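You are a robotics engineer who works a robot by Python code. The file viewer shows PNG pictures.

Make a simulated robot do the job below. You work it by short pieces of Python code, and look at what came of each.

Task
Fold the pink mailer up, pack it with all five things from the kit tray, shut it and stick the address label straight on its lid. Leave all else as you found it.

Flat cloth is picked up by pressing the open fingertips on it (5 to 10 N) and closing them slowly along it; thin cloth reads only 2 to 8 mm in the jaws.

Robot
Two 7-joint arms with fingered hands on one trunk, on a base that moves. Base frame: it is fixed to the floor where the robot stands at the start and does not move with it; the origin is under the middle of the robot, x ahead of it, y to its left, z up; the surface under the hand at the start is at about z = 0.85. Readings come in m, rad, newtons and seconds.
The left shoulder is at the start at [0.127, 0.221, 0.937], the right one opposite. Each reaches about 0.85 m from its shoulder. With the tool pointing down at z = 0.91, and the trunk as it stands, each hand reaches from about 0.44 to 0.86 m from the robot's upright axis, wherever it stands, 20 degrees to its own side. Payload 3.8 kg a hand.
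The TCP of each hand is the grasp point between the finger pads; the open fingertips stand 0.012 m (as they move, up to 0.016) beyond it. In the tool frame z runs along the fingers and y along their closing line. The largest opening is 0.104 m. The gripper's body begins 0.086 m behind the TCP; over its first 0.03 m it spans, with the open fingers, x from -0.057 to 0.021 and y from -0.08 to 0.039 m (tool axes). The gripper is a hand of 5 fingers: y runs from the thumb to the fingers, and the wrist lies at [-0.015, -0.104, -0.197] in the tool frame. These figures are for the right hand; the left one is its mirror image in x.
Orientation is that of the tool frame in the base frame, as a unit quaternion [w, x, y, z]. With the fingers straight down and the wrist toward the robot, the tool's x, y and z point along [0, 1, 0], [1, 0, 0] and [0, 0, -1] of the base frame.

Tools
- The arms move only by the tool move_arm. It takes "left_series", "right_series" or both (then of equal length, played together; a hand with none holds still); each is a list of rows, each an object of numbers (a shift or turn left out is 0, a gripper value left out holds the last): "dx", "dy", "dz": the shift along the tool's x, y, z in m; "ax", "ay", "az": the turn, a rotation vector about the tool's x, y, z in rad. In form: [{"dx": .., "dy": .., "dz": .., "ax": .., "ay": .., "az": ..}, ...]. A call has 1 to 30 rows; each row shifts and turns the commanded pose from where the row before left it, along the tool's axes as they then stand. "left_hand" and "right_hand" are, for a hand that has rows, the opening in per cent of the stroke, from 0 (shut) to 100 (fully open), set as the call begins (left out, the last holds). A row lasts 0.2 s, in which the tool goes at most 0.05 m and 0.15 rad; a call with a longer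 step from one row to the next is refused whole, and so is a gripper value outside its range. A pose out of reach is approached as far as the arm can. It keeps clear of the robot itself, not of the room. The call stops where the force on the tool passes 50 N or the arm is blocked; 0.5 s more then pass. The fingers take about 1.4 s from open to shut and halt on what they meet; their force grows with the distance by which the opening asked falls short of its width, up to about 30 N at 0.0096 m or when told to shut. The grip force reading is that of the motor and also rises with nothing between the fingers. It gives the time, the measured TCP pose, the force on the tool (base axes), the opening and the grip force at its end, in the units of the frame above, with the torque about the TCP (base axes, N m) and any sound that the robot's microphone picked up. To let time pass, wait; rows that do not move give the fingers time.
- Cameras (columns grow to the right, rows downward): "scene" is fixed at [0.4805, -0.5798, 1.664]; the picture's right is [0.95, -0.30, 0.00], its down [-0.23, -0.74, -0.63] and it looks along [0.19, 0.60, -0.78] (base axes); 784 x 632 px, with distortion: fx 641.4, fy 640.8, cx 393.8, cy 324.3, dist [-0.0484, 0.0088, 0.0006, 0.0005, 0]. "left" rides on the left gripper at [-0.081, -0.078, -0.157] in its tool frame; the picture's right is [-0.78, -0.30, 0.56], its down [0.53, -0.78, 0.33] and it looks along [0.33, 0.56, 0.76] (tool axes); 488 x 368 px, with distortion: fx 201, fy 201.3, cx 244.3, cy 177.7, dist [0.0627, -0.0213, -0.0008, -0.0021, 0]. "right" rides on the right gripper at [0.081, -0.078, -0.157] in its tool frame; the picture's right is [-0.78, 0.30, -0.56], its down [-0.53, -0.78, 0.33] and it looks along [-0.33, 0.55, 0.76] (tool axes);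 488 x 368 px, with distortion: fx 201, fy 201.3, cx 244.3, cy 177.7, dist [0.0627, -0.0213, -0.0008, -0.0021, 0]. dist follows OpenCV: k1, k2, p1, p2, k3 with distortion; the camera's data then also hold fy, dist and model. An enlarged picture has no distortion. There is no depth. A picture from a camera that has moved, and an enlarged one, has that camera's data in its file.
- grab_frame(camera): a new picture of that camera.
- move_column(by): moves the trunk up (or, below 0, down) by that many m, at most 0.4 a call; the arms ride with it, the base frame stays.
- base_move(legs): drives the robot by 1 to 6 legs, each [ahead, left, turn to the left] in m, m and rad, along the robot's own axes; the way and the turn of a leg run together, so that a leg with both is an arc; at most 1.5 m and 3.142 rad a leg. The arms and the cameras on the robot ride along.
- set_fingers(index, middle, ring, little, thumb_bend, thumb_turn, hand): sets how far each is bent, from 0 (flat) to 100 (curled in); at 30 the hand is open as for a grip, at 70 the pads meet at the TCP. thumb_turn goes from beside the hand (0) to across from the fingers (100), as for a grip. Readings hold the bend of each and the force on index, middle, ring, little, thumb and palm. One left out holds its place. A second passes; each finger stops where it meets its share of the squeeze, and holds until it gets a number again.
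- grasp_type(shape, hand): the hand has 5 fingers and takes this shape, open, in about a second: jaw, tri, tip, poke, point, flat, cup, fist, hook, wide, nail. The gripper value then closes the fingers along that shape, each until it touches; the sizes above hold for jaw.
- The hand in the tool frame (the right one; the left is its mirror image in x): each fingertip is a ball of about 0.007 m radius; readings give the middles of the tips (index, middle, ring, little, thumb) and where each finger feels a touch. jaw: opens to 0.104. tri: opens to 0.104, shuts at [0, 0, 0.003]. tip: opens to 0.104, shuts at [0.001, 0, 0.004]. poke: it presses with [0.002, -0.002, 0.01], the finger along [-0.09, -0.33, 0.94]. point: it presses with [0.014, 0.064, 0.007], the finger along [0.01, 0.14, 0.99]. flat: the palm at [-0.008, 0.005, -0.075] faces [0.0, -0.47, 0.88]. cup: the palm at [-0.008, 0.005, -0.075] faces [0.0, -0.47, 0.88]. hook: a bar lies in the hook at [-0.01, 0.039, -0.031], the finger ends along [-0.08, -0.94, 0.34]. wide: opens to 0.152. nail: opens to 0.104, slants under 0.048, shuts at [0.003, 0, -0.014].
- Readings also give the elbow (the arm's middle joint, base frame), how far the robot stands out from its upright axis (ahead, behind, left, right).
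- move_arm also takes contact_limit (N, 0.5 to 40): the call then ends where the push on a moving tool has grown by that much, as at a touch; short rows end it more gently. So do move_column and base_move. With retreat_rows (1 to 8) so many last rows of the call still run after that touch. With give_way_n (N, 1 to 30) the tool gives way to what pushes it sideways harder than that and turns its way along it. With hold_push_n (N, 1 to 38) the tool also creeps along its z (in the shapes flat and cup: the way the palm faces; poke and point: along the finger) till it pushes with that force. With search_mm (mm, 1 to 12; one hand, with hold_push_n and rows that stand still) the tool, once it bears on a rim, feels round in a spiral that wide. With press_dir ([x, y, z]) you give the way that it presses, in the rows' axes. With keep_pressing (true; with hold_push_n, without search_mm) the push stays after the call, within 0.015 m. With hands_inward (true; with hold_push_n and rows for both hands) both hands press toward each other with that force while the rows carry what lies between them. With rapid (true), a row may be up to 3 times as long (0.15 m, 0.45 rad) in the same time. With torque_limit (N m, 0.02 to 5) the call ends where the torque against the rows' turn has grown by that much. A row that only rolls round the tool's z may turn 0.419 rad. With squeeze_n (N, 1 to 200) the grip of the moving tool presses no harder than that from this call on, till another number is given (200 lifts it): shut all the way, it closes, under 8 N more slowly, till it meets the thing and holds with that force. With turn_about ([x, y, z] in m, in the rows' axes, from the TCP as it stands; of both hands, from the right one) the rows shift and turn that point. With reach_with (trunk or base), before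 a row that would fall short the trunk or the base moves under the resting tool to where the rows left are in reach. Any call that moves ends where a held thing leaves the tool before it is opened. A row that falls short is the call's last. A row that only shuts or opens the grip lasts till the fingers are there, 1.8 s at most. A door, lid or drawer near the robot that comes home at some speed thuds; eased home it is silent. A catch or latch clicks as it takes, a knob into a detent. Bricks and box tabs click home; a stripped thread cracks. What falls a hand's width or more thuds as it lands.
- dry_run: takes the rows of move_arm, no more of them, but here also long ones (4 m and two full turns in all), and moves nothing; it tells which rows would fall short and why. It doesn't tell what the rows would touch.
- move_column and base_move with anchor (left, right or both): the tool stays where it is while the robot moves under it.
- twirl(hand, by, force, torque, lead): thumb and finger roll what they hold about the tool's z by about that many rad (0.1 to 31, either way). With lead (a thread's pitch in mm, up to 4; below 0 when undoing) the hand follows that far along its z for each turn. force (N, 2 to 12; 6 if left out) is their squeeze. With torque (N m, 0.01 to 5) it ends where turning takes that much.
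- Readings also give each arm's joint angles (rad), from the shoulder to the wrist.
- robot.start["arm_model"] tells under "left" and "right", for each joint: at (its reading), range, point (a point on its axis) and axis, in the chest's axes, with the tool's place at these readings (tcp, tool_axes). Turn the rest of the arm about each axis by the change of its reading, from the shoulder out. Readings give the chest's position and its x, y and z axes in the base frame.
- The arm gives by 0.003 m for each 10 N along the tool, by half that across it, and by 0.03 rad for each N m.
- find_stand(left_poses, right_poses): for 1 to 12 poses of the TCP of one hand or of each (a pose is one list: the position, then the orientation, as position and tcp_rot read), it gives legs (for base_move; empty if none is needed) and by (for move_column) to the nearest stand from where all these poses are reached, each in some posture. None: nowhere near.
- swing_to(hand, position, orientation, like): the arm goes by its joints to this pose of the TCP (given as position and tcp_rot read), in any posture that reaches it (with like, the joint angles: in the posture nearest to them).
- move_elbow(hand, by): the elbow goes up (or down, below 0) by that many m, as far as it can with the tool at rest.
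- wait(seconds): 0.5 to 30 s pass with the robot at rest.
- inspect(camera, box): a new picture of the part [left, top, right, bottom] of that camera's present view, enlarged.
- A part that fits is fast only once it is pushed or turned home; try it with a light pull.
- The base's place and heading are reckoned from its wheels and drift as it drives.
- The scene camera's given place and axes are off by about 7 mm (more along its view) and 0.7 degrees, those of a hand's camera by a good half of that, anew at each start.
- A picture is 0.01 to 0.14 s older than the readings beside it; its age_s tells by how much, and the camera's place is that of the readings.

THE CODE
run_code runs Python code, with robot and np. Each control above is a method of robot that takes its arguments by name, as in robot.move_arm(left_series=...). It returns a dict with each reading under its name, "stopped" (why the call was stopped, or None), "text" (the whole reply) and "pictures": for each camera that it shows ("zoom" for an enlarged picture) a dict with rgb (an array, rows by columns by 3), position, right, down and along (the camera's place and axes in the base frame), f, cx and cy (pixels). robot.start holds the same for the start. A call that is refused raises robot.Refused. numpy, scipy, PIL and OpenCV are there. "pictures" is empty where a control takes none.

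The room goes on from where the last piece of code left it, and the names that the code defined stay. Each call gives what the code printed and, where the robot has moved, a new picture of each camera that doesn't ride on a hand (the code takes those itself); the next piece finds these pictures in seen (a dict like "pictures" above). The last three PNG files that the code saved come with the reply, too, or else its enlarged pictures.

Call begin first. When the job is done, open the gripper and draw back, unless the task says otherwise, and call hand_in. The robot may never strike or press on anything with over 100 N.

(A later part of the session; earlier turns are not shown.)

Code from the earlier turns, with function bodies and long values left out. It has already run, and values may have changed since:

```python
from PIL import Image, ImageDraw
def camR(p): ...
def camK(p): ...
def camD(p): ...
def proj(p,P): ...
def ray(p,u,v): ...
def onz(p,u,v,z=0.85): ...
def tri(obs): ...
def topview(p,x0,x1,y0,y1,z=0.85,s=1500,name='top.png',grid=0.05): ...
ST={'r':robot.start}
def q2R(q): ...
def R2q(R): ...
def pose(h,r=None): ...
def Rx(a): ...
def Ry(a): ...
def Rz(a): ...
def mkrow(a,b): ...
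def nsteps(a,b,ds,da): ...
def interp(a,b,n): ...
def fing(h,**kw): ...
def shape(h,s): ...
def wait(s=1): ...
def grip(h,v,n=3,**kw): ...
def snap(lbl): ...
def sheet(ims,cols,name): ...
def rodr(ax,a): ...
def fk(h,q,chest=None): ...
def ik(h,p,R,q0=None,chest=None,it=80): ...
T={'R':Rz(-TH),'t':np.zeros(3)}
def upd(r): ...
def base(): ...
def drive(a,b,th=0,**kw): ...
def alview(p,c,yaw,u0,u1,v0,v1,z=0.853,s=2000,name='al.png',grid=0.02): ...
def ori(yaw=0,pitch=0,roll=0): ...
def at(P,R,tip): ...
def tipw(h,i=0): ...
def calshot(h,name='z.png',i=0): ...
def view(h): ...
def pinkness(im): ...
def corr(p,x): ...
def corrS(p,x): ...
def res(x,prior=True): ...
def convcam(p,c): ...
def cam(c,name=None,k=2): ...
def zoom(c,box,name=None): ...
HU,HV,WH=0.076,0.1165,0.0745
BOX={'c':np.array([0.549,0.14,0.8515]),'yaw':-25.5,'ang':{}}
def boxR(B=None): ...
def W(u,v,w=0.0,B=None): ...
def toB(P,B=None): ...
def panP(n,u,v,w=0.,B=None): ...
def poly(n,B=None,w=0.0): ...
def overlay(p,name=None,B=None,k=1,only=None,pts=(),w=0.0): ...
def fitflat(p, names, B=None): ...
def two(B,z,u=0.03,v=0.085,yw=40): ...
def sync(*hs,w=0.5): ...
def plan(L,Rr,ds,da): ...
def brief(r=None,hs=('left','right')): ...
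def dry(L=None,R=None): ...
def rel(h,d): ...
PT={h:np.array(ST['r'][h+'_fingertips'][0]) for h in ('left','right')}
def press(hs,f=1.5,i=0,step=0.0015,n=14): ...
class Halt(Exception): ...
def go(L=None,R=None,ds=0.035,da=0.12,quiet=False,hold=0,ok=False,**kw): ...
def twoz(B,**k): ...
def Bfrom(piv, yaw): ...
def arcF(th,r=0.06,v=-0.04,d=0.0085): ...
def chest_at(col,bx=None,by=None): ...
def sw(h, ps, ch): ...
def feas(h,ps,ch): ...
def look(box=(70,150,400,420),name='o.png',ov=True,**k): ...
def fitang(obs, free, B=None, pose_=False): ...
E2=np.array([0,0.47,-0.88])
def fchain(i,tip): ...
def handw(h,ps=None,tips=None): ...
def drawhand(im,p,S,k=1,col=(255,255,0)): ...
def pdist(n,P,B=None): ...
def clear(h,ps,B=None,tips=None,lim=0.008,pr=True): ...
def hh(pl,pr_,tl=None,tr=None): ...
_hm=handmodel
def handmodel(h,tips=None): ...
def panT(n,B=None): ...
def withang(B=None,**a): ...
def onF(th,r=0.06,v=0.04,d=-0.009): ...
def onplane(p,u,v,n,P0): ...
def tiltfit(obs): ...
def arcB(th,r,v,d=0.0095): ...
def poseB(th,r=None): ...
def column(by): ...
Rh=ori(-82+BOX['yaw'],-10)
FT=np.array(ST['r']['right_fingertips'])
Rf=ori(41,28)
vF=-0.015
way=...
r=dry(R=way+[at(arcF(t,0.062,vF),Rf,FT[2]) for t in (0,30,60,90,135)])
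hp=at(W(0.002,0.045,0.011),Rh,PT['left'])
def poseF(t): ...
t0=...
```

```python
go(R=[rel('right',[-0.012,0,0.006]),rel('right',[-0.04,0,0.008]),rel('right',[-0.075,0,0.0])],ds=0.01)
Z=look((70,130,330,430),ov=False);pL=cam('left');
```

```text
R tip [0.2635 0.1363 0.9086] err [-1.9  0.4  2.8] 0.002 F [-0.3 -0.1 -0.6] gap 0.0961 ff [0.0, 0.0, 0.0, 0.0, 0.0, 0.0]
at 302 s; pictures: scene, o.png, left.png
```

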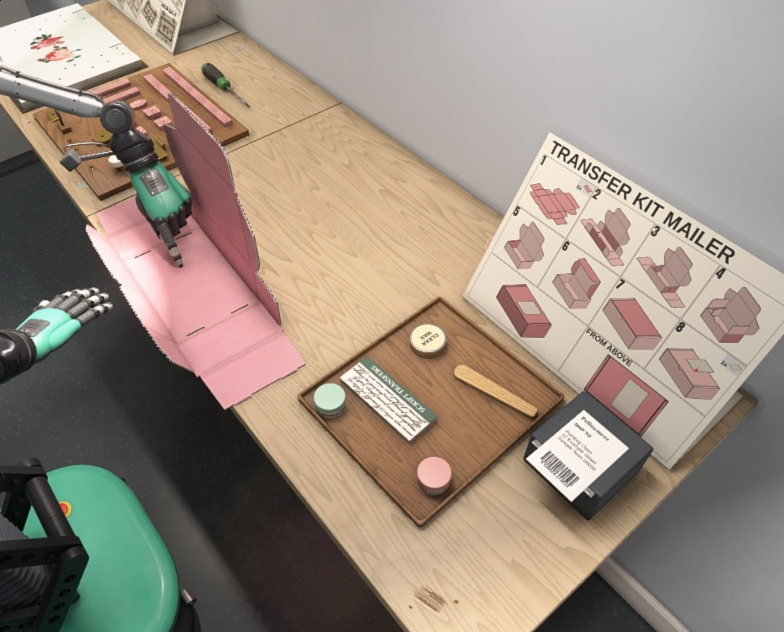

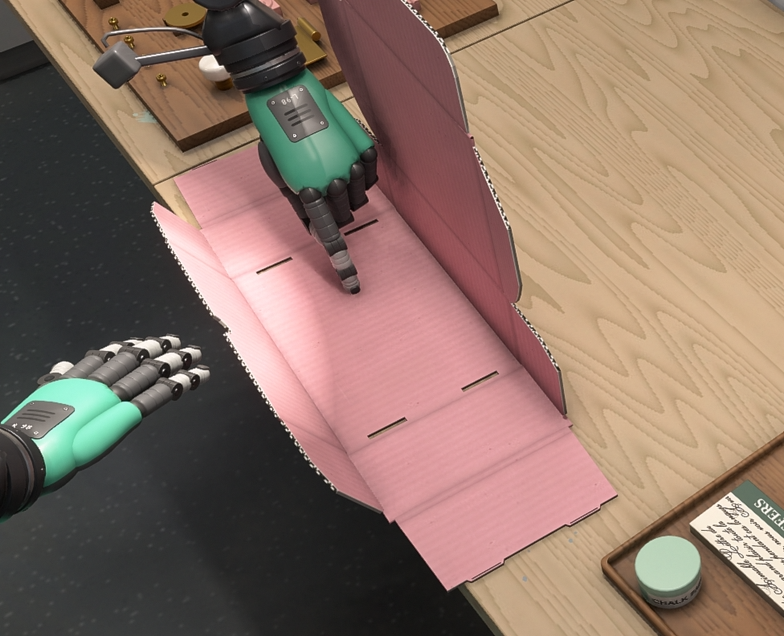

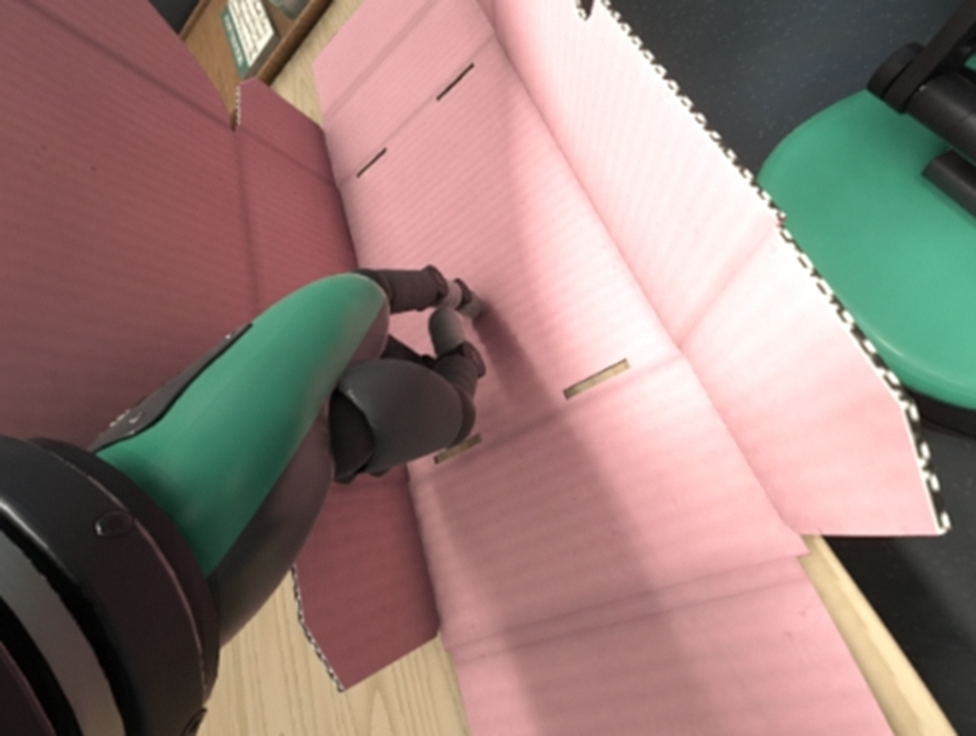

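```python
def slots(Z,px,extra=()):
    uv=[(0.04,0.1105),(-0.04,0.1105),(0.04,-0.1105),(-0.04,-0.1105)]
    return fitang([(Z,'base',a,b) for a,b in zip(uv,px) if b is not None]+list(extra),[],pose_=True)
slots(Z,[(361,227),(274,265),(479,381),(387,428)])
fitang([(Z,'eFL',(-0.133,0.186),(153,205)),(pL,'eFL',(-0.133,0.186),(946/2,530/2))],['F'])
print(toB(tipw('left')))
vF=0.035
def poseF(t): return at(arcF(t,0.06,vF),ori(30,np.interp(t,[0,60,100,140],[28,26,16,5])),FT[2])
for t in (60,90,135): print(t,hh(pose('left'),poseF(t)),end=' ');clear('right',poseF(t),withang(F=t),lim=0.01)
clear('left',None,withang(F=133),lim=0.02)
dry(R=[poseF(t) for t in (55,70,90,110,135)])
```

```text
{} [ 0.4333  0.1049 -2.3155] res [-0.1  1.5  1.3  1.3 -0.9 -0.6 -0.3 -1.4]
{'F': np.float64(63.7)} [] res [ 0.1 -2.1  2.1  3.2]
[0.0014 0.0415 0.0074]
60 (0.091, 'th2', 'md3') r ['F:rg3 -0']
90 (0.065, 'th2', 'md3') r ['F:rg3 -1']
135 (0.026, 'ix1', 'rg3') r ['F:rg3 -1']
l ['base:ix3 -1', 'F:th2 -2', 'B:lt1 12', 'lid:palm 6', 'eFL:th2 6', 'eBL:lt1 17', 'fL:palm 9', 'table:ix3 2']
every row is in reach
right fingertips at the last pose, as now bent (base frame): [[0.277, 0.305, 0.903], [0.302, 0.299, 0.899], [0.313, 0.278, 0.901], [0.317, 0.246, 0.911], [0.23, 0.29, 0.92]]
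at 302 s; pictures: scene
```

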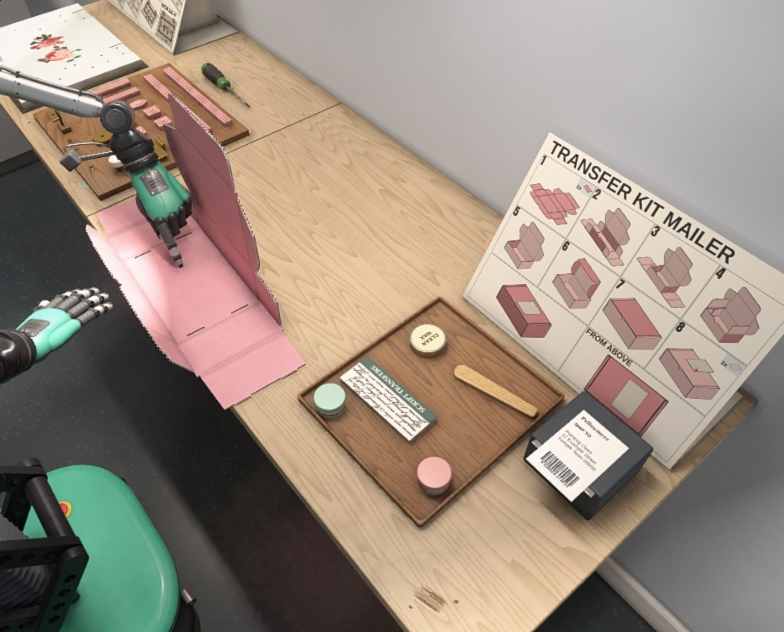

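```python
go(R=poseF(52),ds=0.015,quiet=True)
t0=52
for t in (80,105,120,131):
    go(R=[poseF(x) for x in np.linspace(t0,t,4)[1:]],ds=0.008,quiet=True,hold=1); t0=t
    print(t,ST['r']['right_wrist_force'],ST['r']['right_finger forces'],ST['r']['left_wrist_force'],ST['r']['left_finger forces'])
overlay(cam('left',False),'o1.png',B=withang(F=128),k=2,only=['F','eFL','base'])
go(R=[poseF(x) for x in (120,105,90,75)]+[at(arcF(70,0.06,vF,0.03),ori(30,24),FT[2])],ds=0.012,quiet=True)
BOX['ang']['F']=86
Z=look((70,130,330,430));pL=cam('left',False);overlay(pL,'o2.png',k=2,only=['F','eFL','base','B','eBL'])
```

```text
80 [-1.6 -0.2  0.1] [0.0, 0.0, 1.2, 0.0, 0.0, 0.1] [ 2.3  0.4 10.9] [11.8, 0.1, 0.0, 0.0, 0.0, 0.1]
105 [-2.5  1.2 -1.4] [0.0, 0.0, 3.7, 0.0, 0.1, 0.1] [ 3.8  0.9 10.7] [11.6, 0.0, 0.1, 0.0, 0.0, 0.0]
120 [-2.8  0.4  0.7] [0.0, 0.0, 2.7, 0.0, 0.0, 0.1] [ 2.6  0.8 11.8] [11.6, 0.0, 0.1, 0.1, 0.0, 0.0]
131 [-2.4 -0.6  0.9] [0.1, 0.0, 4.5, 0.1, 0.0, 0.0] [ 3.3  0.9 11.4] [11.9, 0.1, 0.0, 0.0, 0.0, 0.1]
at 313 s; pictures: scene, o1.png, o.png, o2.png
```

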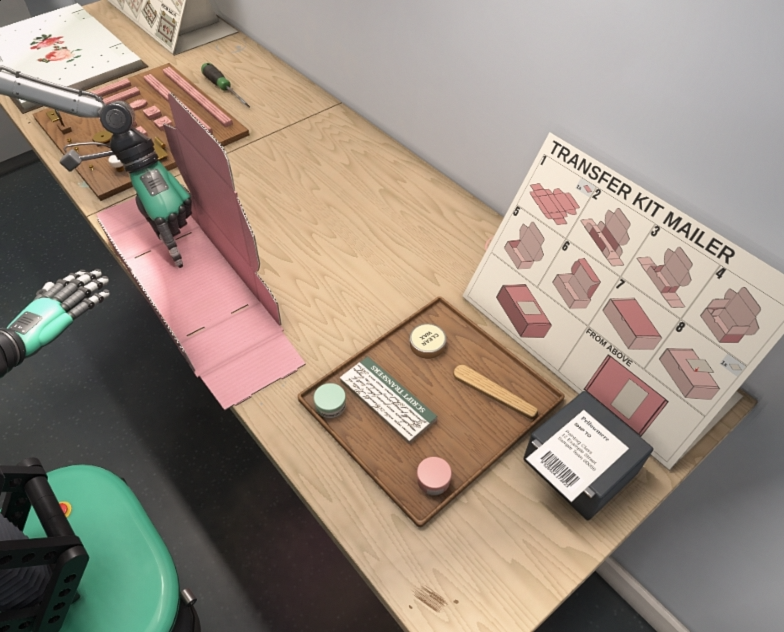

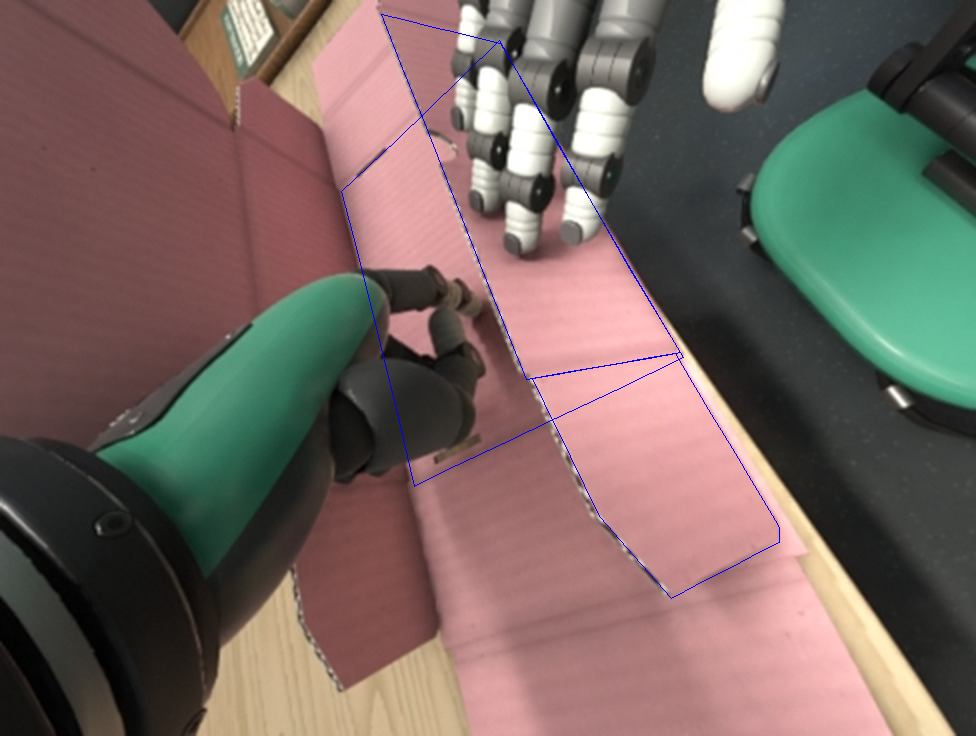

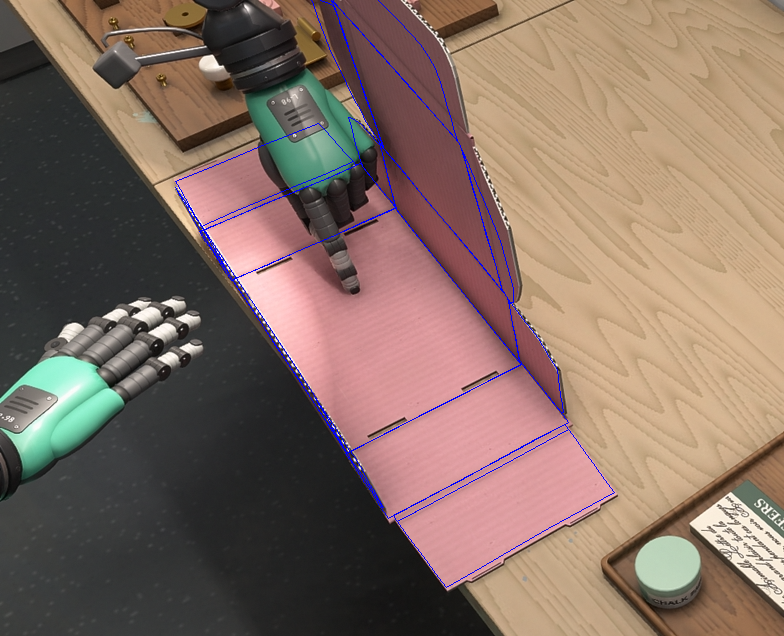

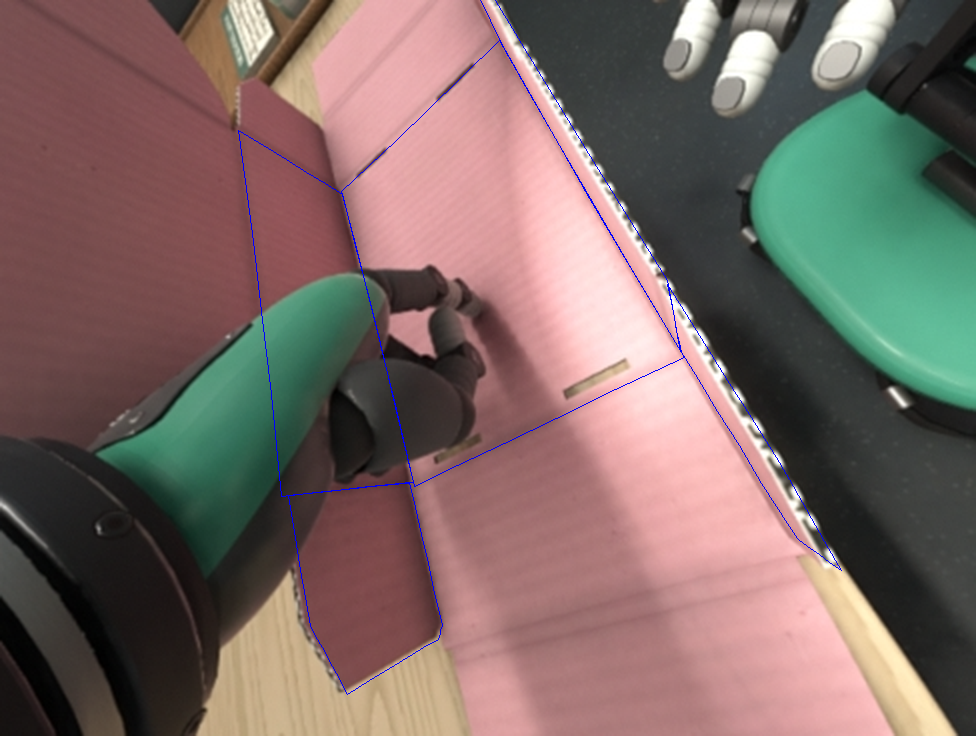

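```python
BOX['ang'].update(F=87,B=87,lid=3)
go(R=[at([0.27,-0.02,0.91],ori(45,24),FT[2]),at([0.30,-0.14,0.95],ori(55,15),FT[2]),at([0.40,-0.14,1.02],ori(60,0),FT[2])],ds=0.03,quiet=True)
shape('right','point');fing('right',thumb_bend=100,thumb_turn=100);sync('right',w=1.5)
PT['right']=np.array(ST['r']['right_fingertips'][0]);print(ST['r']['right_fingertips'])
def handmodel(h,tips=None):
    S,N=_hm(h,tips); sg=1 if h=='right' else -1
    t=np.array(ST['r'][h+'_fingertips'] if tips is None else tips,float)[4].copy(); t[0]*=sg
    cm=np.array([0.008,-0.034,-0.102]); d=t-cm; D=np.linalg.norm(d)
    out=np.cross(d/D,np.cross(np.array([0.15,-0.9,0.4]),d/D)); out/=np.linalg.norm(out); bow=np.sqrt(max(0,0.114**2-D**2))*0.36
    a=cm+d*0.42+out*bow*0.85;b=cm+d*0.8+out*bow*0.85
    new=[np.r_[p+(q-p)*k,r0+(r1-r0)*k] for p,q,r0,r1,n in ((cm,a,0.016,0.014,5),(a,b,0.011,0.01,4),(b,t,0.009,0.007,4)) for k in np.linspace(0,1,n)]
    new=np.array(new);new[:,0]*=sg
    idx=[i for i,n in enumerate(N) if n.startswith('th')]; S[idx]=new
    for i,n in enumerate(N):
        if n=='palm': S[i,:3]+=0.003*E2; S[i,3]+=0.002
    return S,N
ims=[]
for c,h in (('left','left'),('left','right'),('right','left')):
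    p=cam(c,False); im=Image.fromarray(p['rgb']).resize((976,736),Image.LANCZOS); S,N=handw(h); ims.append(drawhand(im,p,S[[i for i,n in enumerate(N) if n[:2] in ('th','ix','md')]],2))
sheet(ims[:2],2,'o.png');ims[2].save('o2.png')
```

```text
[[0.0142, 0.0634, 0.0], [-0.0109, -0.0068, -0.0572], [-0.0247, -0.01, -0.063], [-0.037, -0.0099, -0.0672], [0.0116, 0.0355, -0.0344]]
at 322 s; pictures: scene, o.png, o2.png
```

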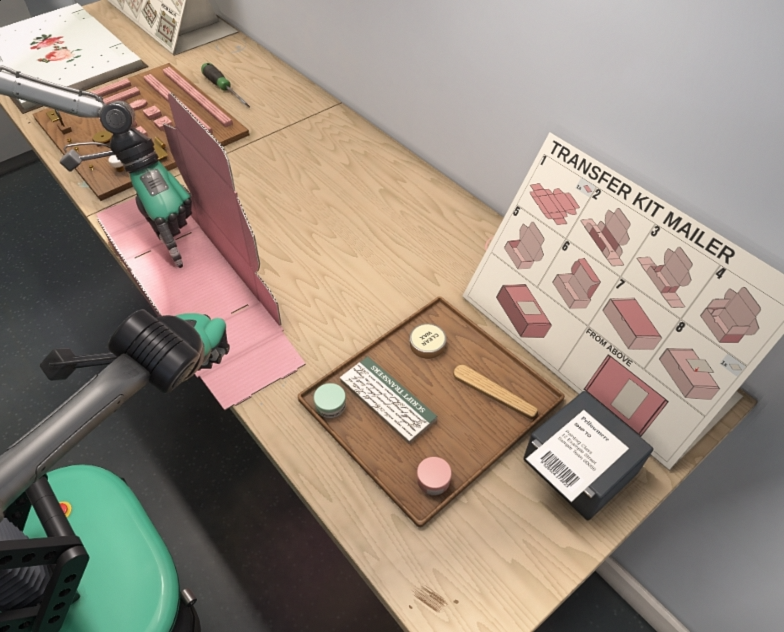

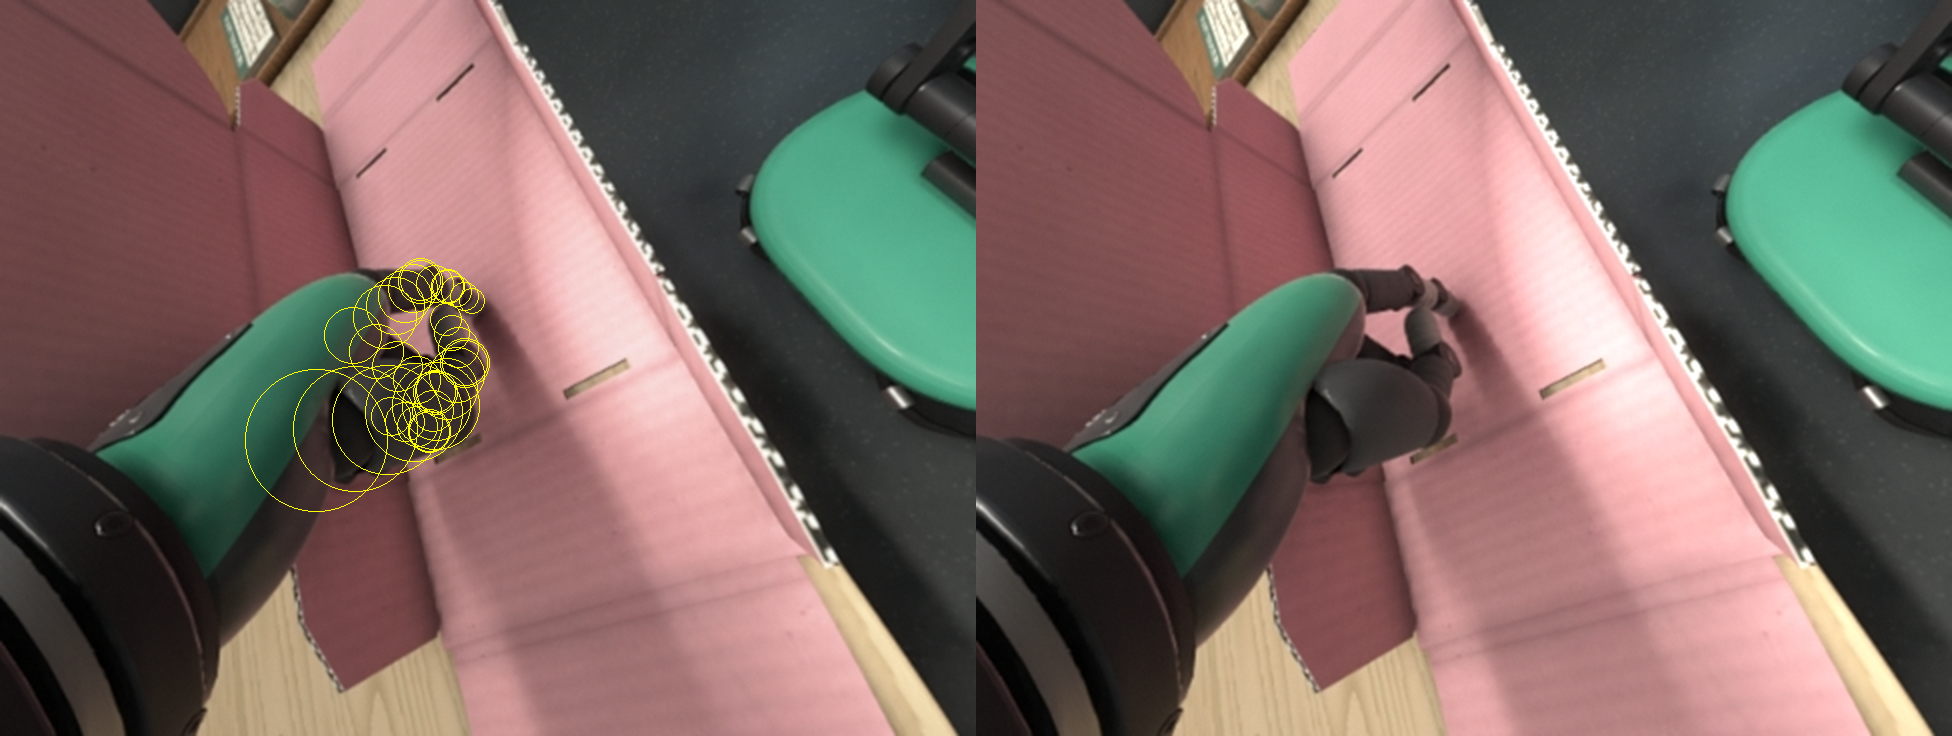

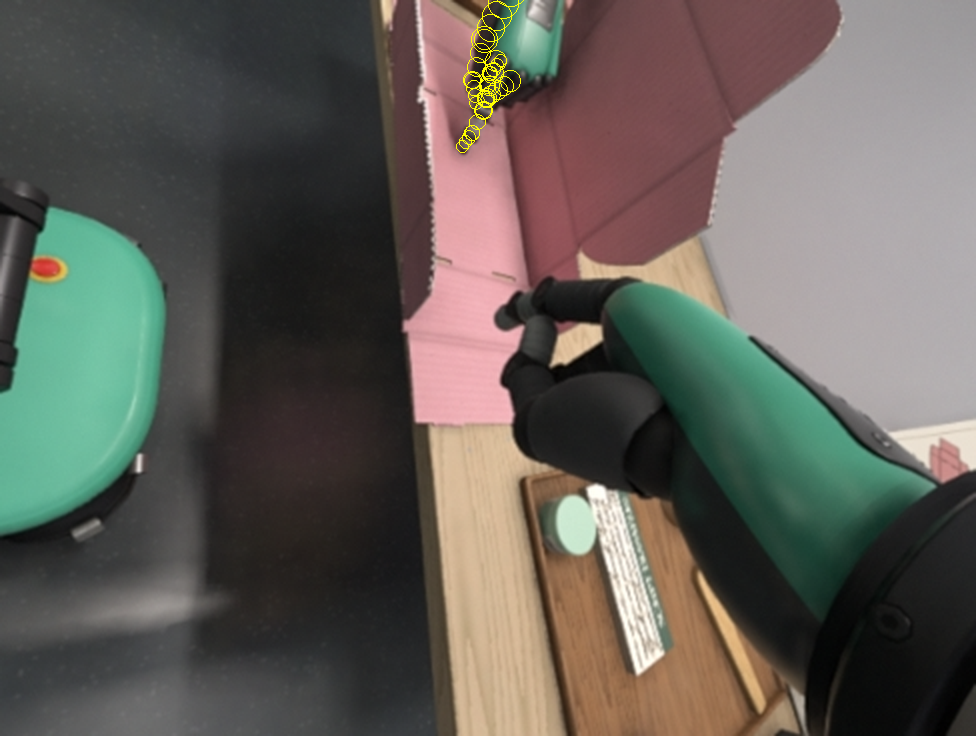

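```python
def chest(): return (ST['r']['chest position'],ST['r']['chest axes'].T)
def earpt(n,th,r=0.055,hz=0.04,d=0.009,B=None):
    su=1 if n[1]=='B' else -1; sv=1 if n[2]=='L' else -1
    return panP(n,su*(HU+hz),sv*(0.114+r),-d,withang(B,**{n:th}))
def earpose(n,th,d=0.009):
    sv=1 if n[2]=='L' else -1; h='left' if sv>0 else 'right'
    if n[1]=='B': yw=np.interp(th,[0,45,90,135],[75,72,66,60]); pt=-10
    else: yw=np.interp(th,[0,45,90,135],[55,60,68,75]); pt=-10
    return at(earpt(n,th,r=np.interp(th,[0,40],[0.061,0.057]),d=d),ori(BOX['yaw']-sv*yw,pt),PT[h])
hp=at(W(0.0,-0.005,0.011),ori(-80+BOX['yaw'],-10),PT['left'])
for n in ('eBR','eFR'):
    for t in (-12,0,20,45,70,90,110,135):
        ps=earpose(n,t); print(n,t,sw('right',[ps],chest()),hh(hp,ps),end=' '); clear('right',ps,withang(**{n:max(t,0)},**({'eBR':90} if n=='eFR' else {})),lim=0.012)
clear('left',hp,lim=0.012)
```

```text
eBR -12 [0.5988] (0.172, 'ix2', 'ix2') r ['eBR:ix2 12']
eBR 0 [0.5869] (0.169, 'ix2', 'ix2') r ['eBR:ix2 -1']
eBR 20 [0.5636] (0.158, 'ix2', 'ix2') r ['eBR:ix2 -1']
eBR 45 [0.5374] (0.14, 'ix2', 'ix2') r ['eBR:ix2 -2']
eBR 70 [0.513] (0.118, 'ix2', 'ix3') r ['eBR:ix2 -3', 'fR:palm 3']
eBR 90 [0.5006] (0.099, 'ix2', 'ix3') r ['eBR:ix2 -3', 'fR:palm -9']
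eBR 110 [0.4957] (0.079, 'ix2', 'ix3') r ['eBR:ix2 -3', 'fR:palm -8']
eBR 135 [0.5001] (0.06, 'ix2', 'ix3') r ['eBR:ix2 -3', 'fR:palm -11']
eFR -12 [0.369] (0.173, 'ix2', 'ix2') r ['eFR:ix2 8']
eFR 0 [0.3802] (0.17, 'ix2', 'ix2') r ['eFR:ix2 -4']
eFR 20 [0.4029] (0.159, 'ix2', 'ix2') r ['eFR:ix2 -5']
eFR 45 [0.4278] (0.141, 'ix2', 'ix2') r ['eFR:ix2 -4']
eFR 70 [0.4514] (0.119, 'ix2', 'ix2') r ['eFR:ix2 -4']
eFR 90 [0.4649] (0.099, 'ix2', 'ix3') r ['eFR:ix2 -3']
eFR 110 [0.4718] (0.08, 'ix2', 'ix3') r ['eFR:ix2 -2']
eFR 135 [0.4727] (0.062, 'ix2', 'ix3') r ['eFR:ix2 -1']
l ['base:ix3 4', 'lid:palm 10', 'table:ix3 7']
at 322 s; pictures: none, as the robot has not moved
```

```python
def earpose(n,th,d=0.009):
    sv=1 if n[2]=='L' else -1; h='left' if sv>0 else 'right'
    if n[1]=='B': yw=np.interp(th,[0,45,90,135],[75,66,50,44]); pt=-8
    else: yw=np.interp(th,[0,45,90,135],[55,60,68,75]); pt=-3
    return at(earpt(n,th,r=np.interp(th,[0,40],[0.061,0.057]),d=d),ori(BOX['yaw']-sv*yw,pt),PT[h])
for t in (-12,0,20,45,70,90,110,135):
    ps=earpose('eBR',t); print(t,hh(hp,ps),end=' '); clear('right',ps,withang(eBR=max(t,0)),lim=0.012)
go(L=[rel('left',[0,0,0.02]),at(W(0.0,-0.005,0.025),hp[1],PT['left']),hp],ds=0.012,quiet=True)
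press(['left'],11,step=0.002)
p0_=earpose('eBR',-12); off=boxR()@np.array([0,-0.045,0.0])
go(R=[(p0_[0]+off+[-0.06,0,0.05],p0_[1]),(p0_[0]+off,p0_[1]),p0_],ds=0.025)
Z=look((70,130,380,430));cam('right');
```

```text
-12 (0.173, 'ix2', 'ix2') r ['eBR:ix2 12']
0 (0.169, 'ix2', 'ix2') r ['eBR:ix2 -1']
20 (0.159, 'ix2', 'ix3') r ['eBR:ix2 -1']
45 (0.14, 'ix2', 'ix3') r ['eBR:ix2 -1']
70 (0.119, 'ix2', 'ix3') r ['eBR:ix2 -2']
90 (0.099, 'ix2', 'ix3') r ['eBR:ix2 -2']
110 (0.079, 'ix2', 'ix3') r ['eBR:ix2 -2', 'fR:palm 9']
135 (0.06, 'ix2', 'ix3') r ['eBR:ix2 -2', 'fR:palm 6']
L tip [0.4317 0.0986 0.8593] err [-0.3 -1.4  5.1] 0.025 F [-1.4  2.1 11.2] gap 0.0279 ff [11.8, 0.0, 0.0, 0.1, 0.1, 0.0]
R tip [ 0.4685 -0.1216  0.9325] err [-55.8 -49.5  42.8] 0.006 F [-0.3 -0.3  0.2] gap 0.0279 ff [0.0, 0.0, 0.0, 0.0, 0.0, 0.0]
  >> right hand out of reach, approached as far as the arm can: row 7 (row 7: joint 1, 2 at its end (1 is at the shoulder); short by 0.014 m and 0.0 rad)
Traceback (most recent call last):
  File "code65", line 11, in <module>
    go(R=[(p0_[0]+off+[-0.06,0,0.05],p0_[1]),(p0_[0]+off,p0_[1]),p0_],ds=0.025)
    ~~^^^^^^^^^^^^^^^^^^^^^^^^^^^^^^^^^^^^^^^^^^^^^^^^^^^^^^^^^^^^^^^^^^^^^^^^^
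  File "code24", line 14, in go
    if not ok: raise Halt(r['stopped'] or 'short')
               ^^^^^^^^^^^^^^^^^^^^^^^^^^^^^^^^^^^
Halt: short
at 329 s; pictures: scene
```

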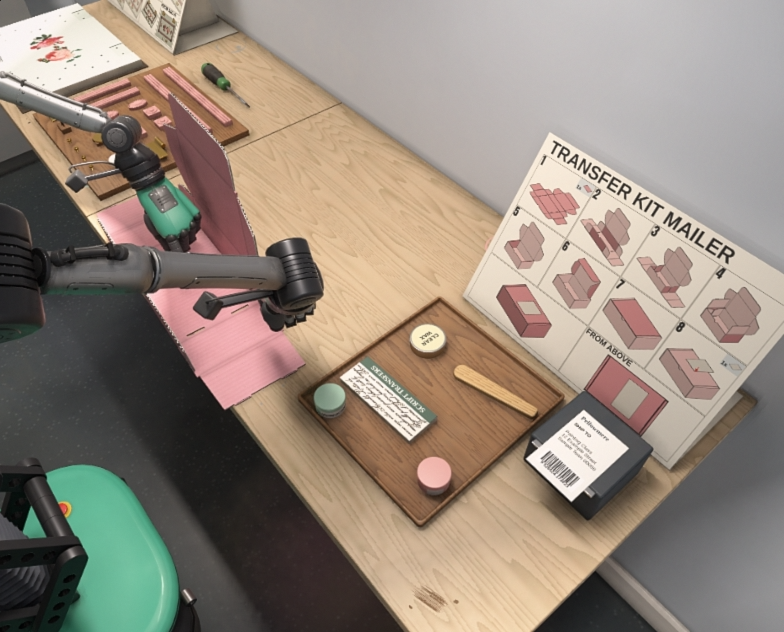

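```python
print(ST['r']['right_joint angles'],ST['r']['right_elbow'],ST['r']['left_joint angles'],ST['r']['left_elbow'])
go(L=rel('left',[0,0,0.025]),ds=0.012,quiet=True)
r=upd(robot.move_elbow(hand='right',by=-0.15)); print(r['right_joint angles'],r['right_elbow'],r['stopped'])
column(-0.11)
print(ST['r']['right_joint angles'],ST['r']['right_elbow'],ST['r']['left_joint angles'],ST['r']['left_elbow'])
dry(R=[(p0_[0]+off,p0_[1]),p0_]+[earpose('eBR',t) for t in (20,45,90,135)]+[earpose('eFR',t) for t in (135,90,45,-12)])
```

```text
[-1.18, 2.559, 0.403, 1.201, -0.099, 0.78, 1.557] [ 0.1889 -0.2793  1.3406] [1.431, 0.447, -1.925, 1.173, 2.046, -0.778, -0.972] [0.2056 0.4119 1.2225]
[-1.18, 2.559, 0.401, 1.201, -0.099, 0.78, 1.557] [ 0.1889 -0.2793  1.3406] None
col None [-0.0719  0.088   1.1651] [-0.236, 0.22]
[-0.686, 2.515, 0.272, 1.45, -0.15, 0.867, 1.691] [ 0.1655 -0.2963  1.3053] [1.822, 0.618, -1.911, 1.543, 1.99, -0.918, -0.696] [0.2181 0.4577 1.1857]
right hand would fall short: row 6 (row 6: joint 2, 7 at its end (1 is at the shoulder); short by 0.033 m and 0.07 rad; another posture of the arm reaches the last pose; with reach_with the robot looks for a place from which the rows are in reach)
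right fingertips at the last pose, as now bent (base frame): [[0.326, 0.061, 0.89], [0.331, -0.008, 0.951], [0.345, -0.015, 0.957], [0.356, -0.018, 0.961], [0.321, 0.038, 0.925]]
at 334 s; pictures: scene
```

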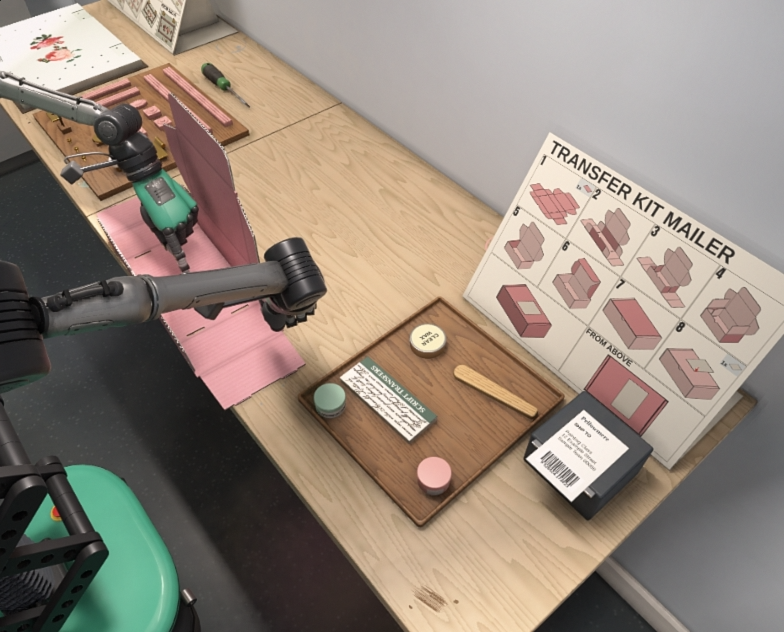

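```python
def swing(h,ps,like=None):
    p=T['R'].T@(ps[0]-T['t']); R=T['R'].T@ps[1]
    kw={} if like is None else dict(like=[float(x) for x in like])
    r=upd(robot.swing_to(hand=h,position=[float(x) for x in p],orientation=R2q(R),**kw)); sync(h); print(r['stopped'],r[h+'_joint angles'],r[h+'_elbow']); return r
go(R=[rel('right',[-0.03,-0.03,0.06]),(np.array([0.36,-0.30,1.10]),ori(45,10))],quiet=True)
print(ST['r']['right_joint angles'])
tgt=(np.array([0.36,-0.30,1.10]),ori(45,10))
q,e,pts=ik('right',*tgt,[1.3,0.7,-1.3,1.5,1.0,-1.1,0.5]);print(q,e,pts[3])
swing('right',tgt,q)
```

```text
[0.543, 2.11, -0.457, 1.847, -0.407, 0.913, 2.103]
[ 1.398   1.7247 -0.9703  1.831   2.184  -1.1858 -0.662 ] 2.122380226094482e-05 [-0.0412 -0.4256  1.1811]
None [1.351, 1.733, -0.93, 1.834, 2.194, -1.173, -0.665] [-0.0424 -0.4248  1.1847]
at 341 s; pictures: scene
```

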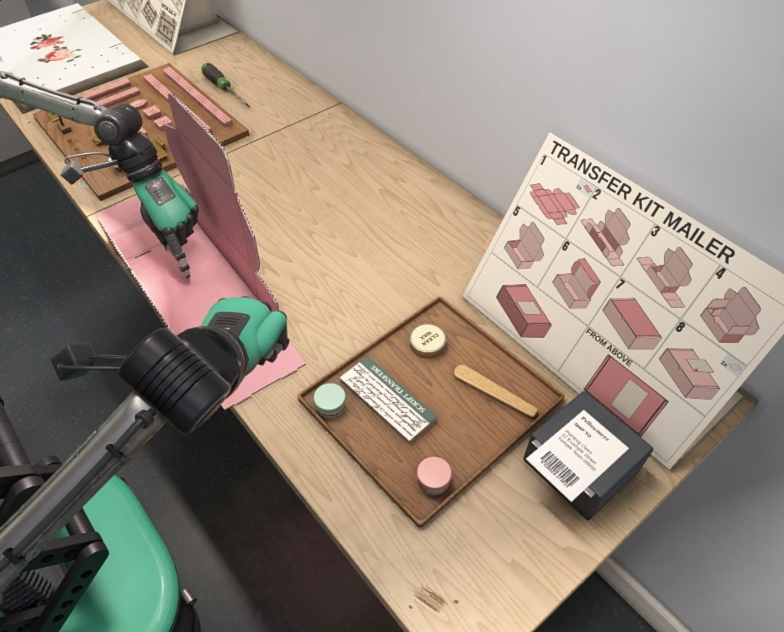

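```python
def elbow(h,by):
    r=upd(robot.move_elbow(hand=h,by=by)); print(h,r[h+'_joint angles'],r[h+'_elbow'],r['stopped'])
elbow('right',-0.14); sync()
dry(R=[(p0_[0]+off+[-0.06,0,0.05],p0_[1]),(p0_[0]+off,p0_[1]),p0_]+[earpose('eBR',t) for t in (20,45,90,135)]+[earpose('eFR',t) for t in (135,90,45,-12)])
```

```text
right [2.873, 1.744, -2.278, 1.834, 1.977, -1.36, -0.557] [-0.0178 -0.4231  1.1268] None
every row is in reach
right fingertips at the last pose, as now bent (base frame): [[0.326, 0.061, 0.891], [0.332, -0.009, 0.951], [0.346, -0.015, 0.957], [0.357, -0.018, 0.961], [0.321, 0.037, 0.926]]
at 344 s; pictures: scene
```

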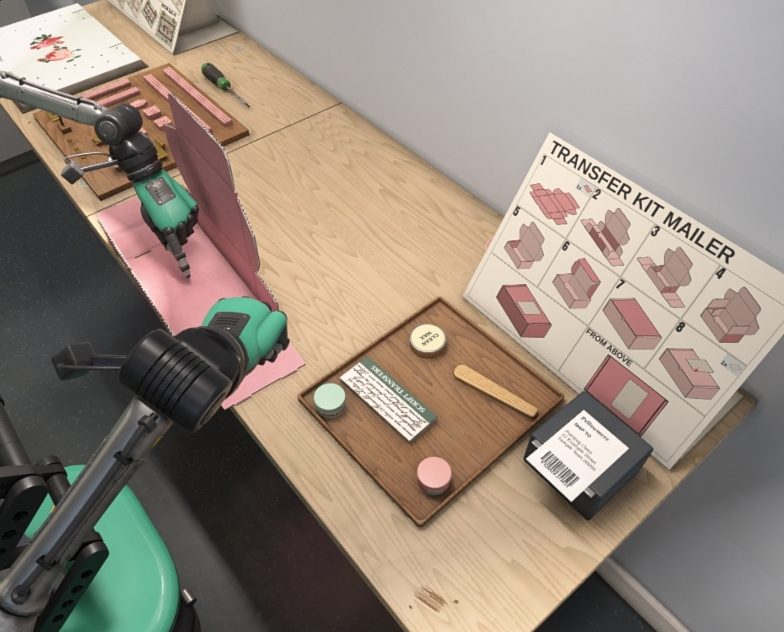

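```python
def joints():
    for h in ('left','right'): print(h,ST['r'][h+'_joint angles'],ST['r'][h+'_elbow'])
go(R=[(p0_[0]+off+[-0.08,-0.03,0.09],ori(60,0))],quiet=True);joints()
```

```text
left [1.826, 0.618, -1.909, 1.545, 1.99, -0.922, -0.695] [0.222  0.4566 1.1831]
right [2.217, 1.25, -2.112, 1.66, 2.18, -1.026, -0.819] [ 0.0839 -0.3981  1.2022]
at 346 s; pictures: scene
```

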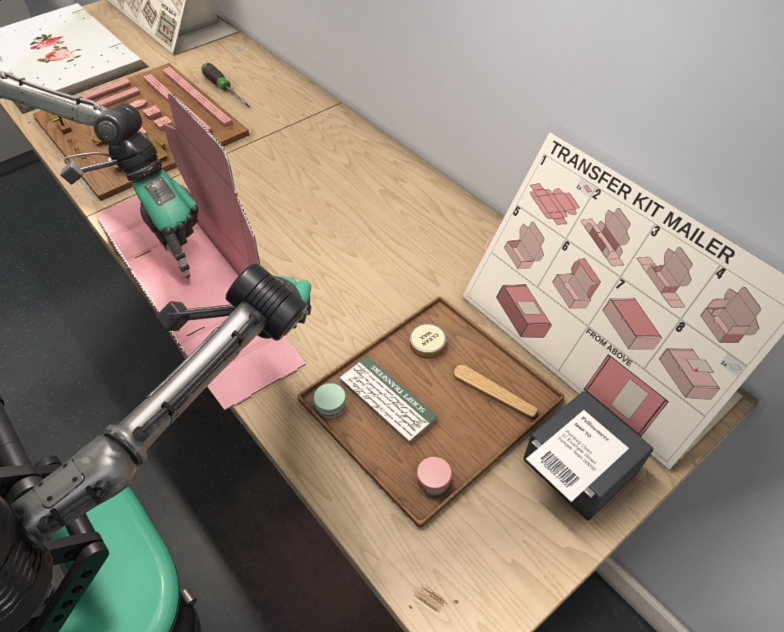

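```python
elbow('right',-0.12);sync()
go(L=hp,ds=0.012,quiet=True);press(['left'],11,step=0.002)
go(R=[(p0_[0]+off+[-0.02,0,0.03],p0_[1]),(p0_[0]+off,p0_[1]),p0_],ds=0.02);joints()
Z=look((70,130,380,430));pR=cam('right',False);overlay(pR,'o2.png',k=2)
```

```text
right [0.991, 1.133, -0.585, 1.662, 1.71, -1.396, -0.663] [ 0.0932 -0.3888  1.0879] None
L tip [0.432  0.1015 0.8589] err [-0.2  1.   4.7] 0.025 F [ 0.1  3.3 12.3] gap 0.0276 ff [11.8, 0.0, 0.0, 0.1, 0.0, 0.0]
R tip [ 0.5267 -0.0714  0.8903] err [2.1 0.7 0.6] 0.003 F [0.5 0.4 0.3] gap 0.0279 ff [0.0, 0.1, 0.1, 0.0, 0.1, 0.1]
left [1.784, 0.621, -1.911, 1.525, 1.995, -0.881, -0.733] [0.2196 0.4591 1.1681]
right [1.197, 0.642, -0.813, 1.159, 1.431, -1.471, -0.93] [ 0.1993 -0.289   1.0548]
at 355 s; pictures: scene, o.png, o2.png
```

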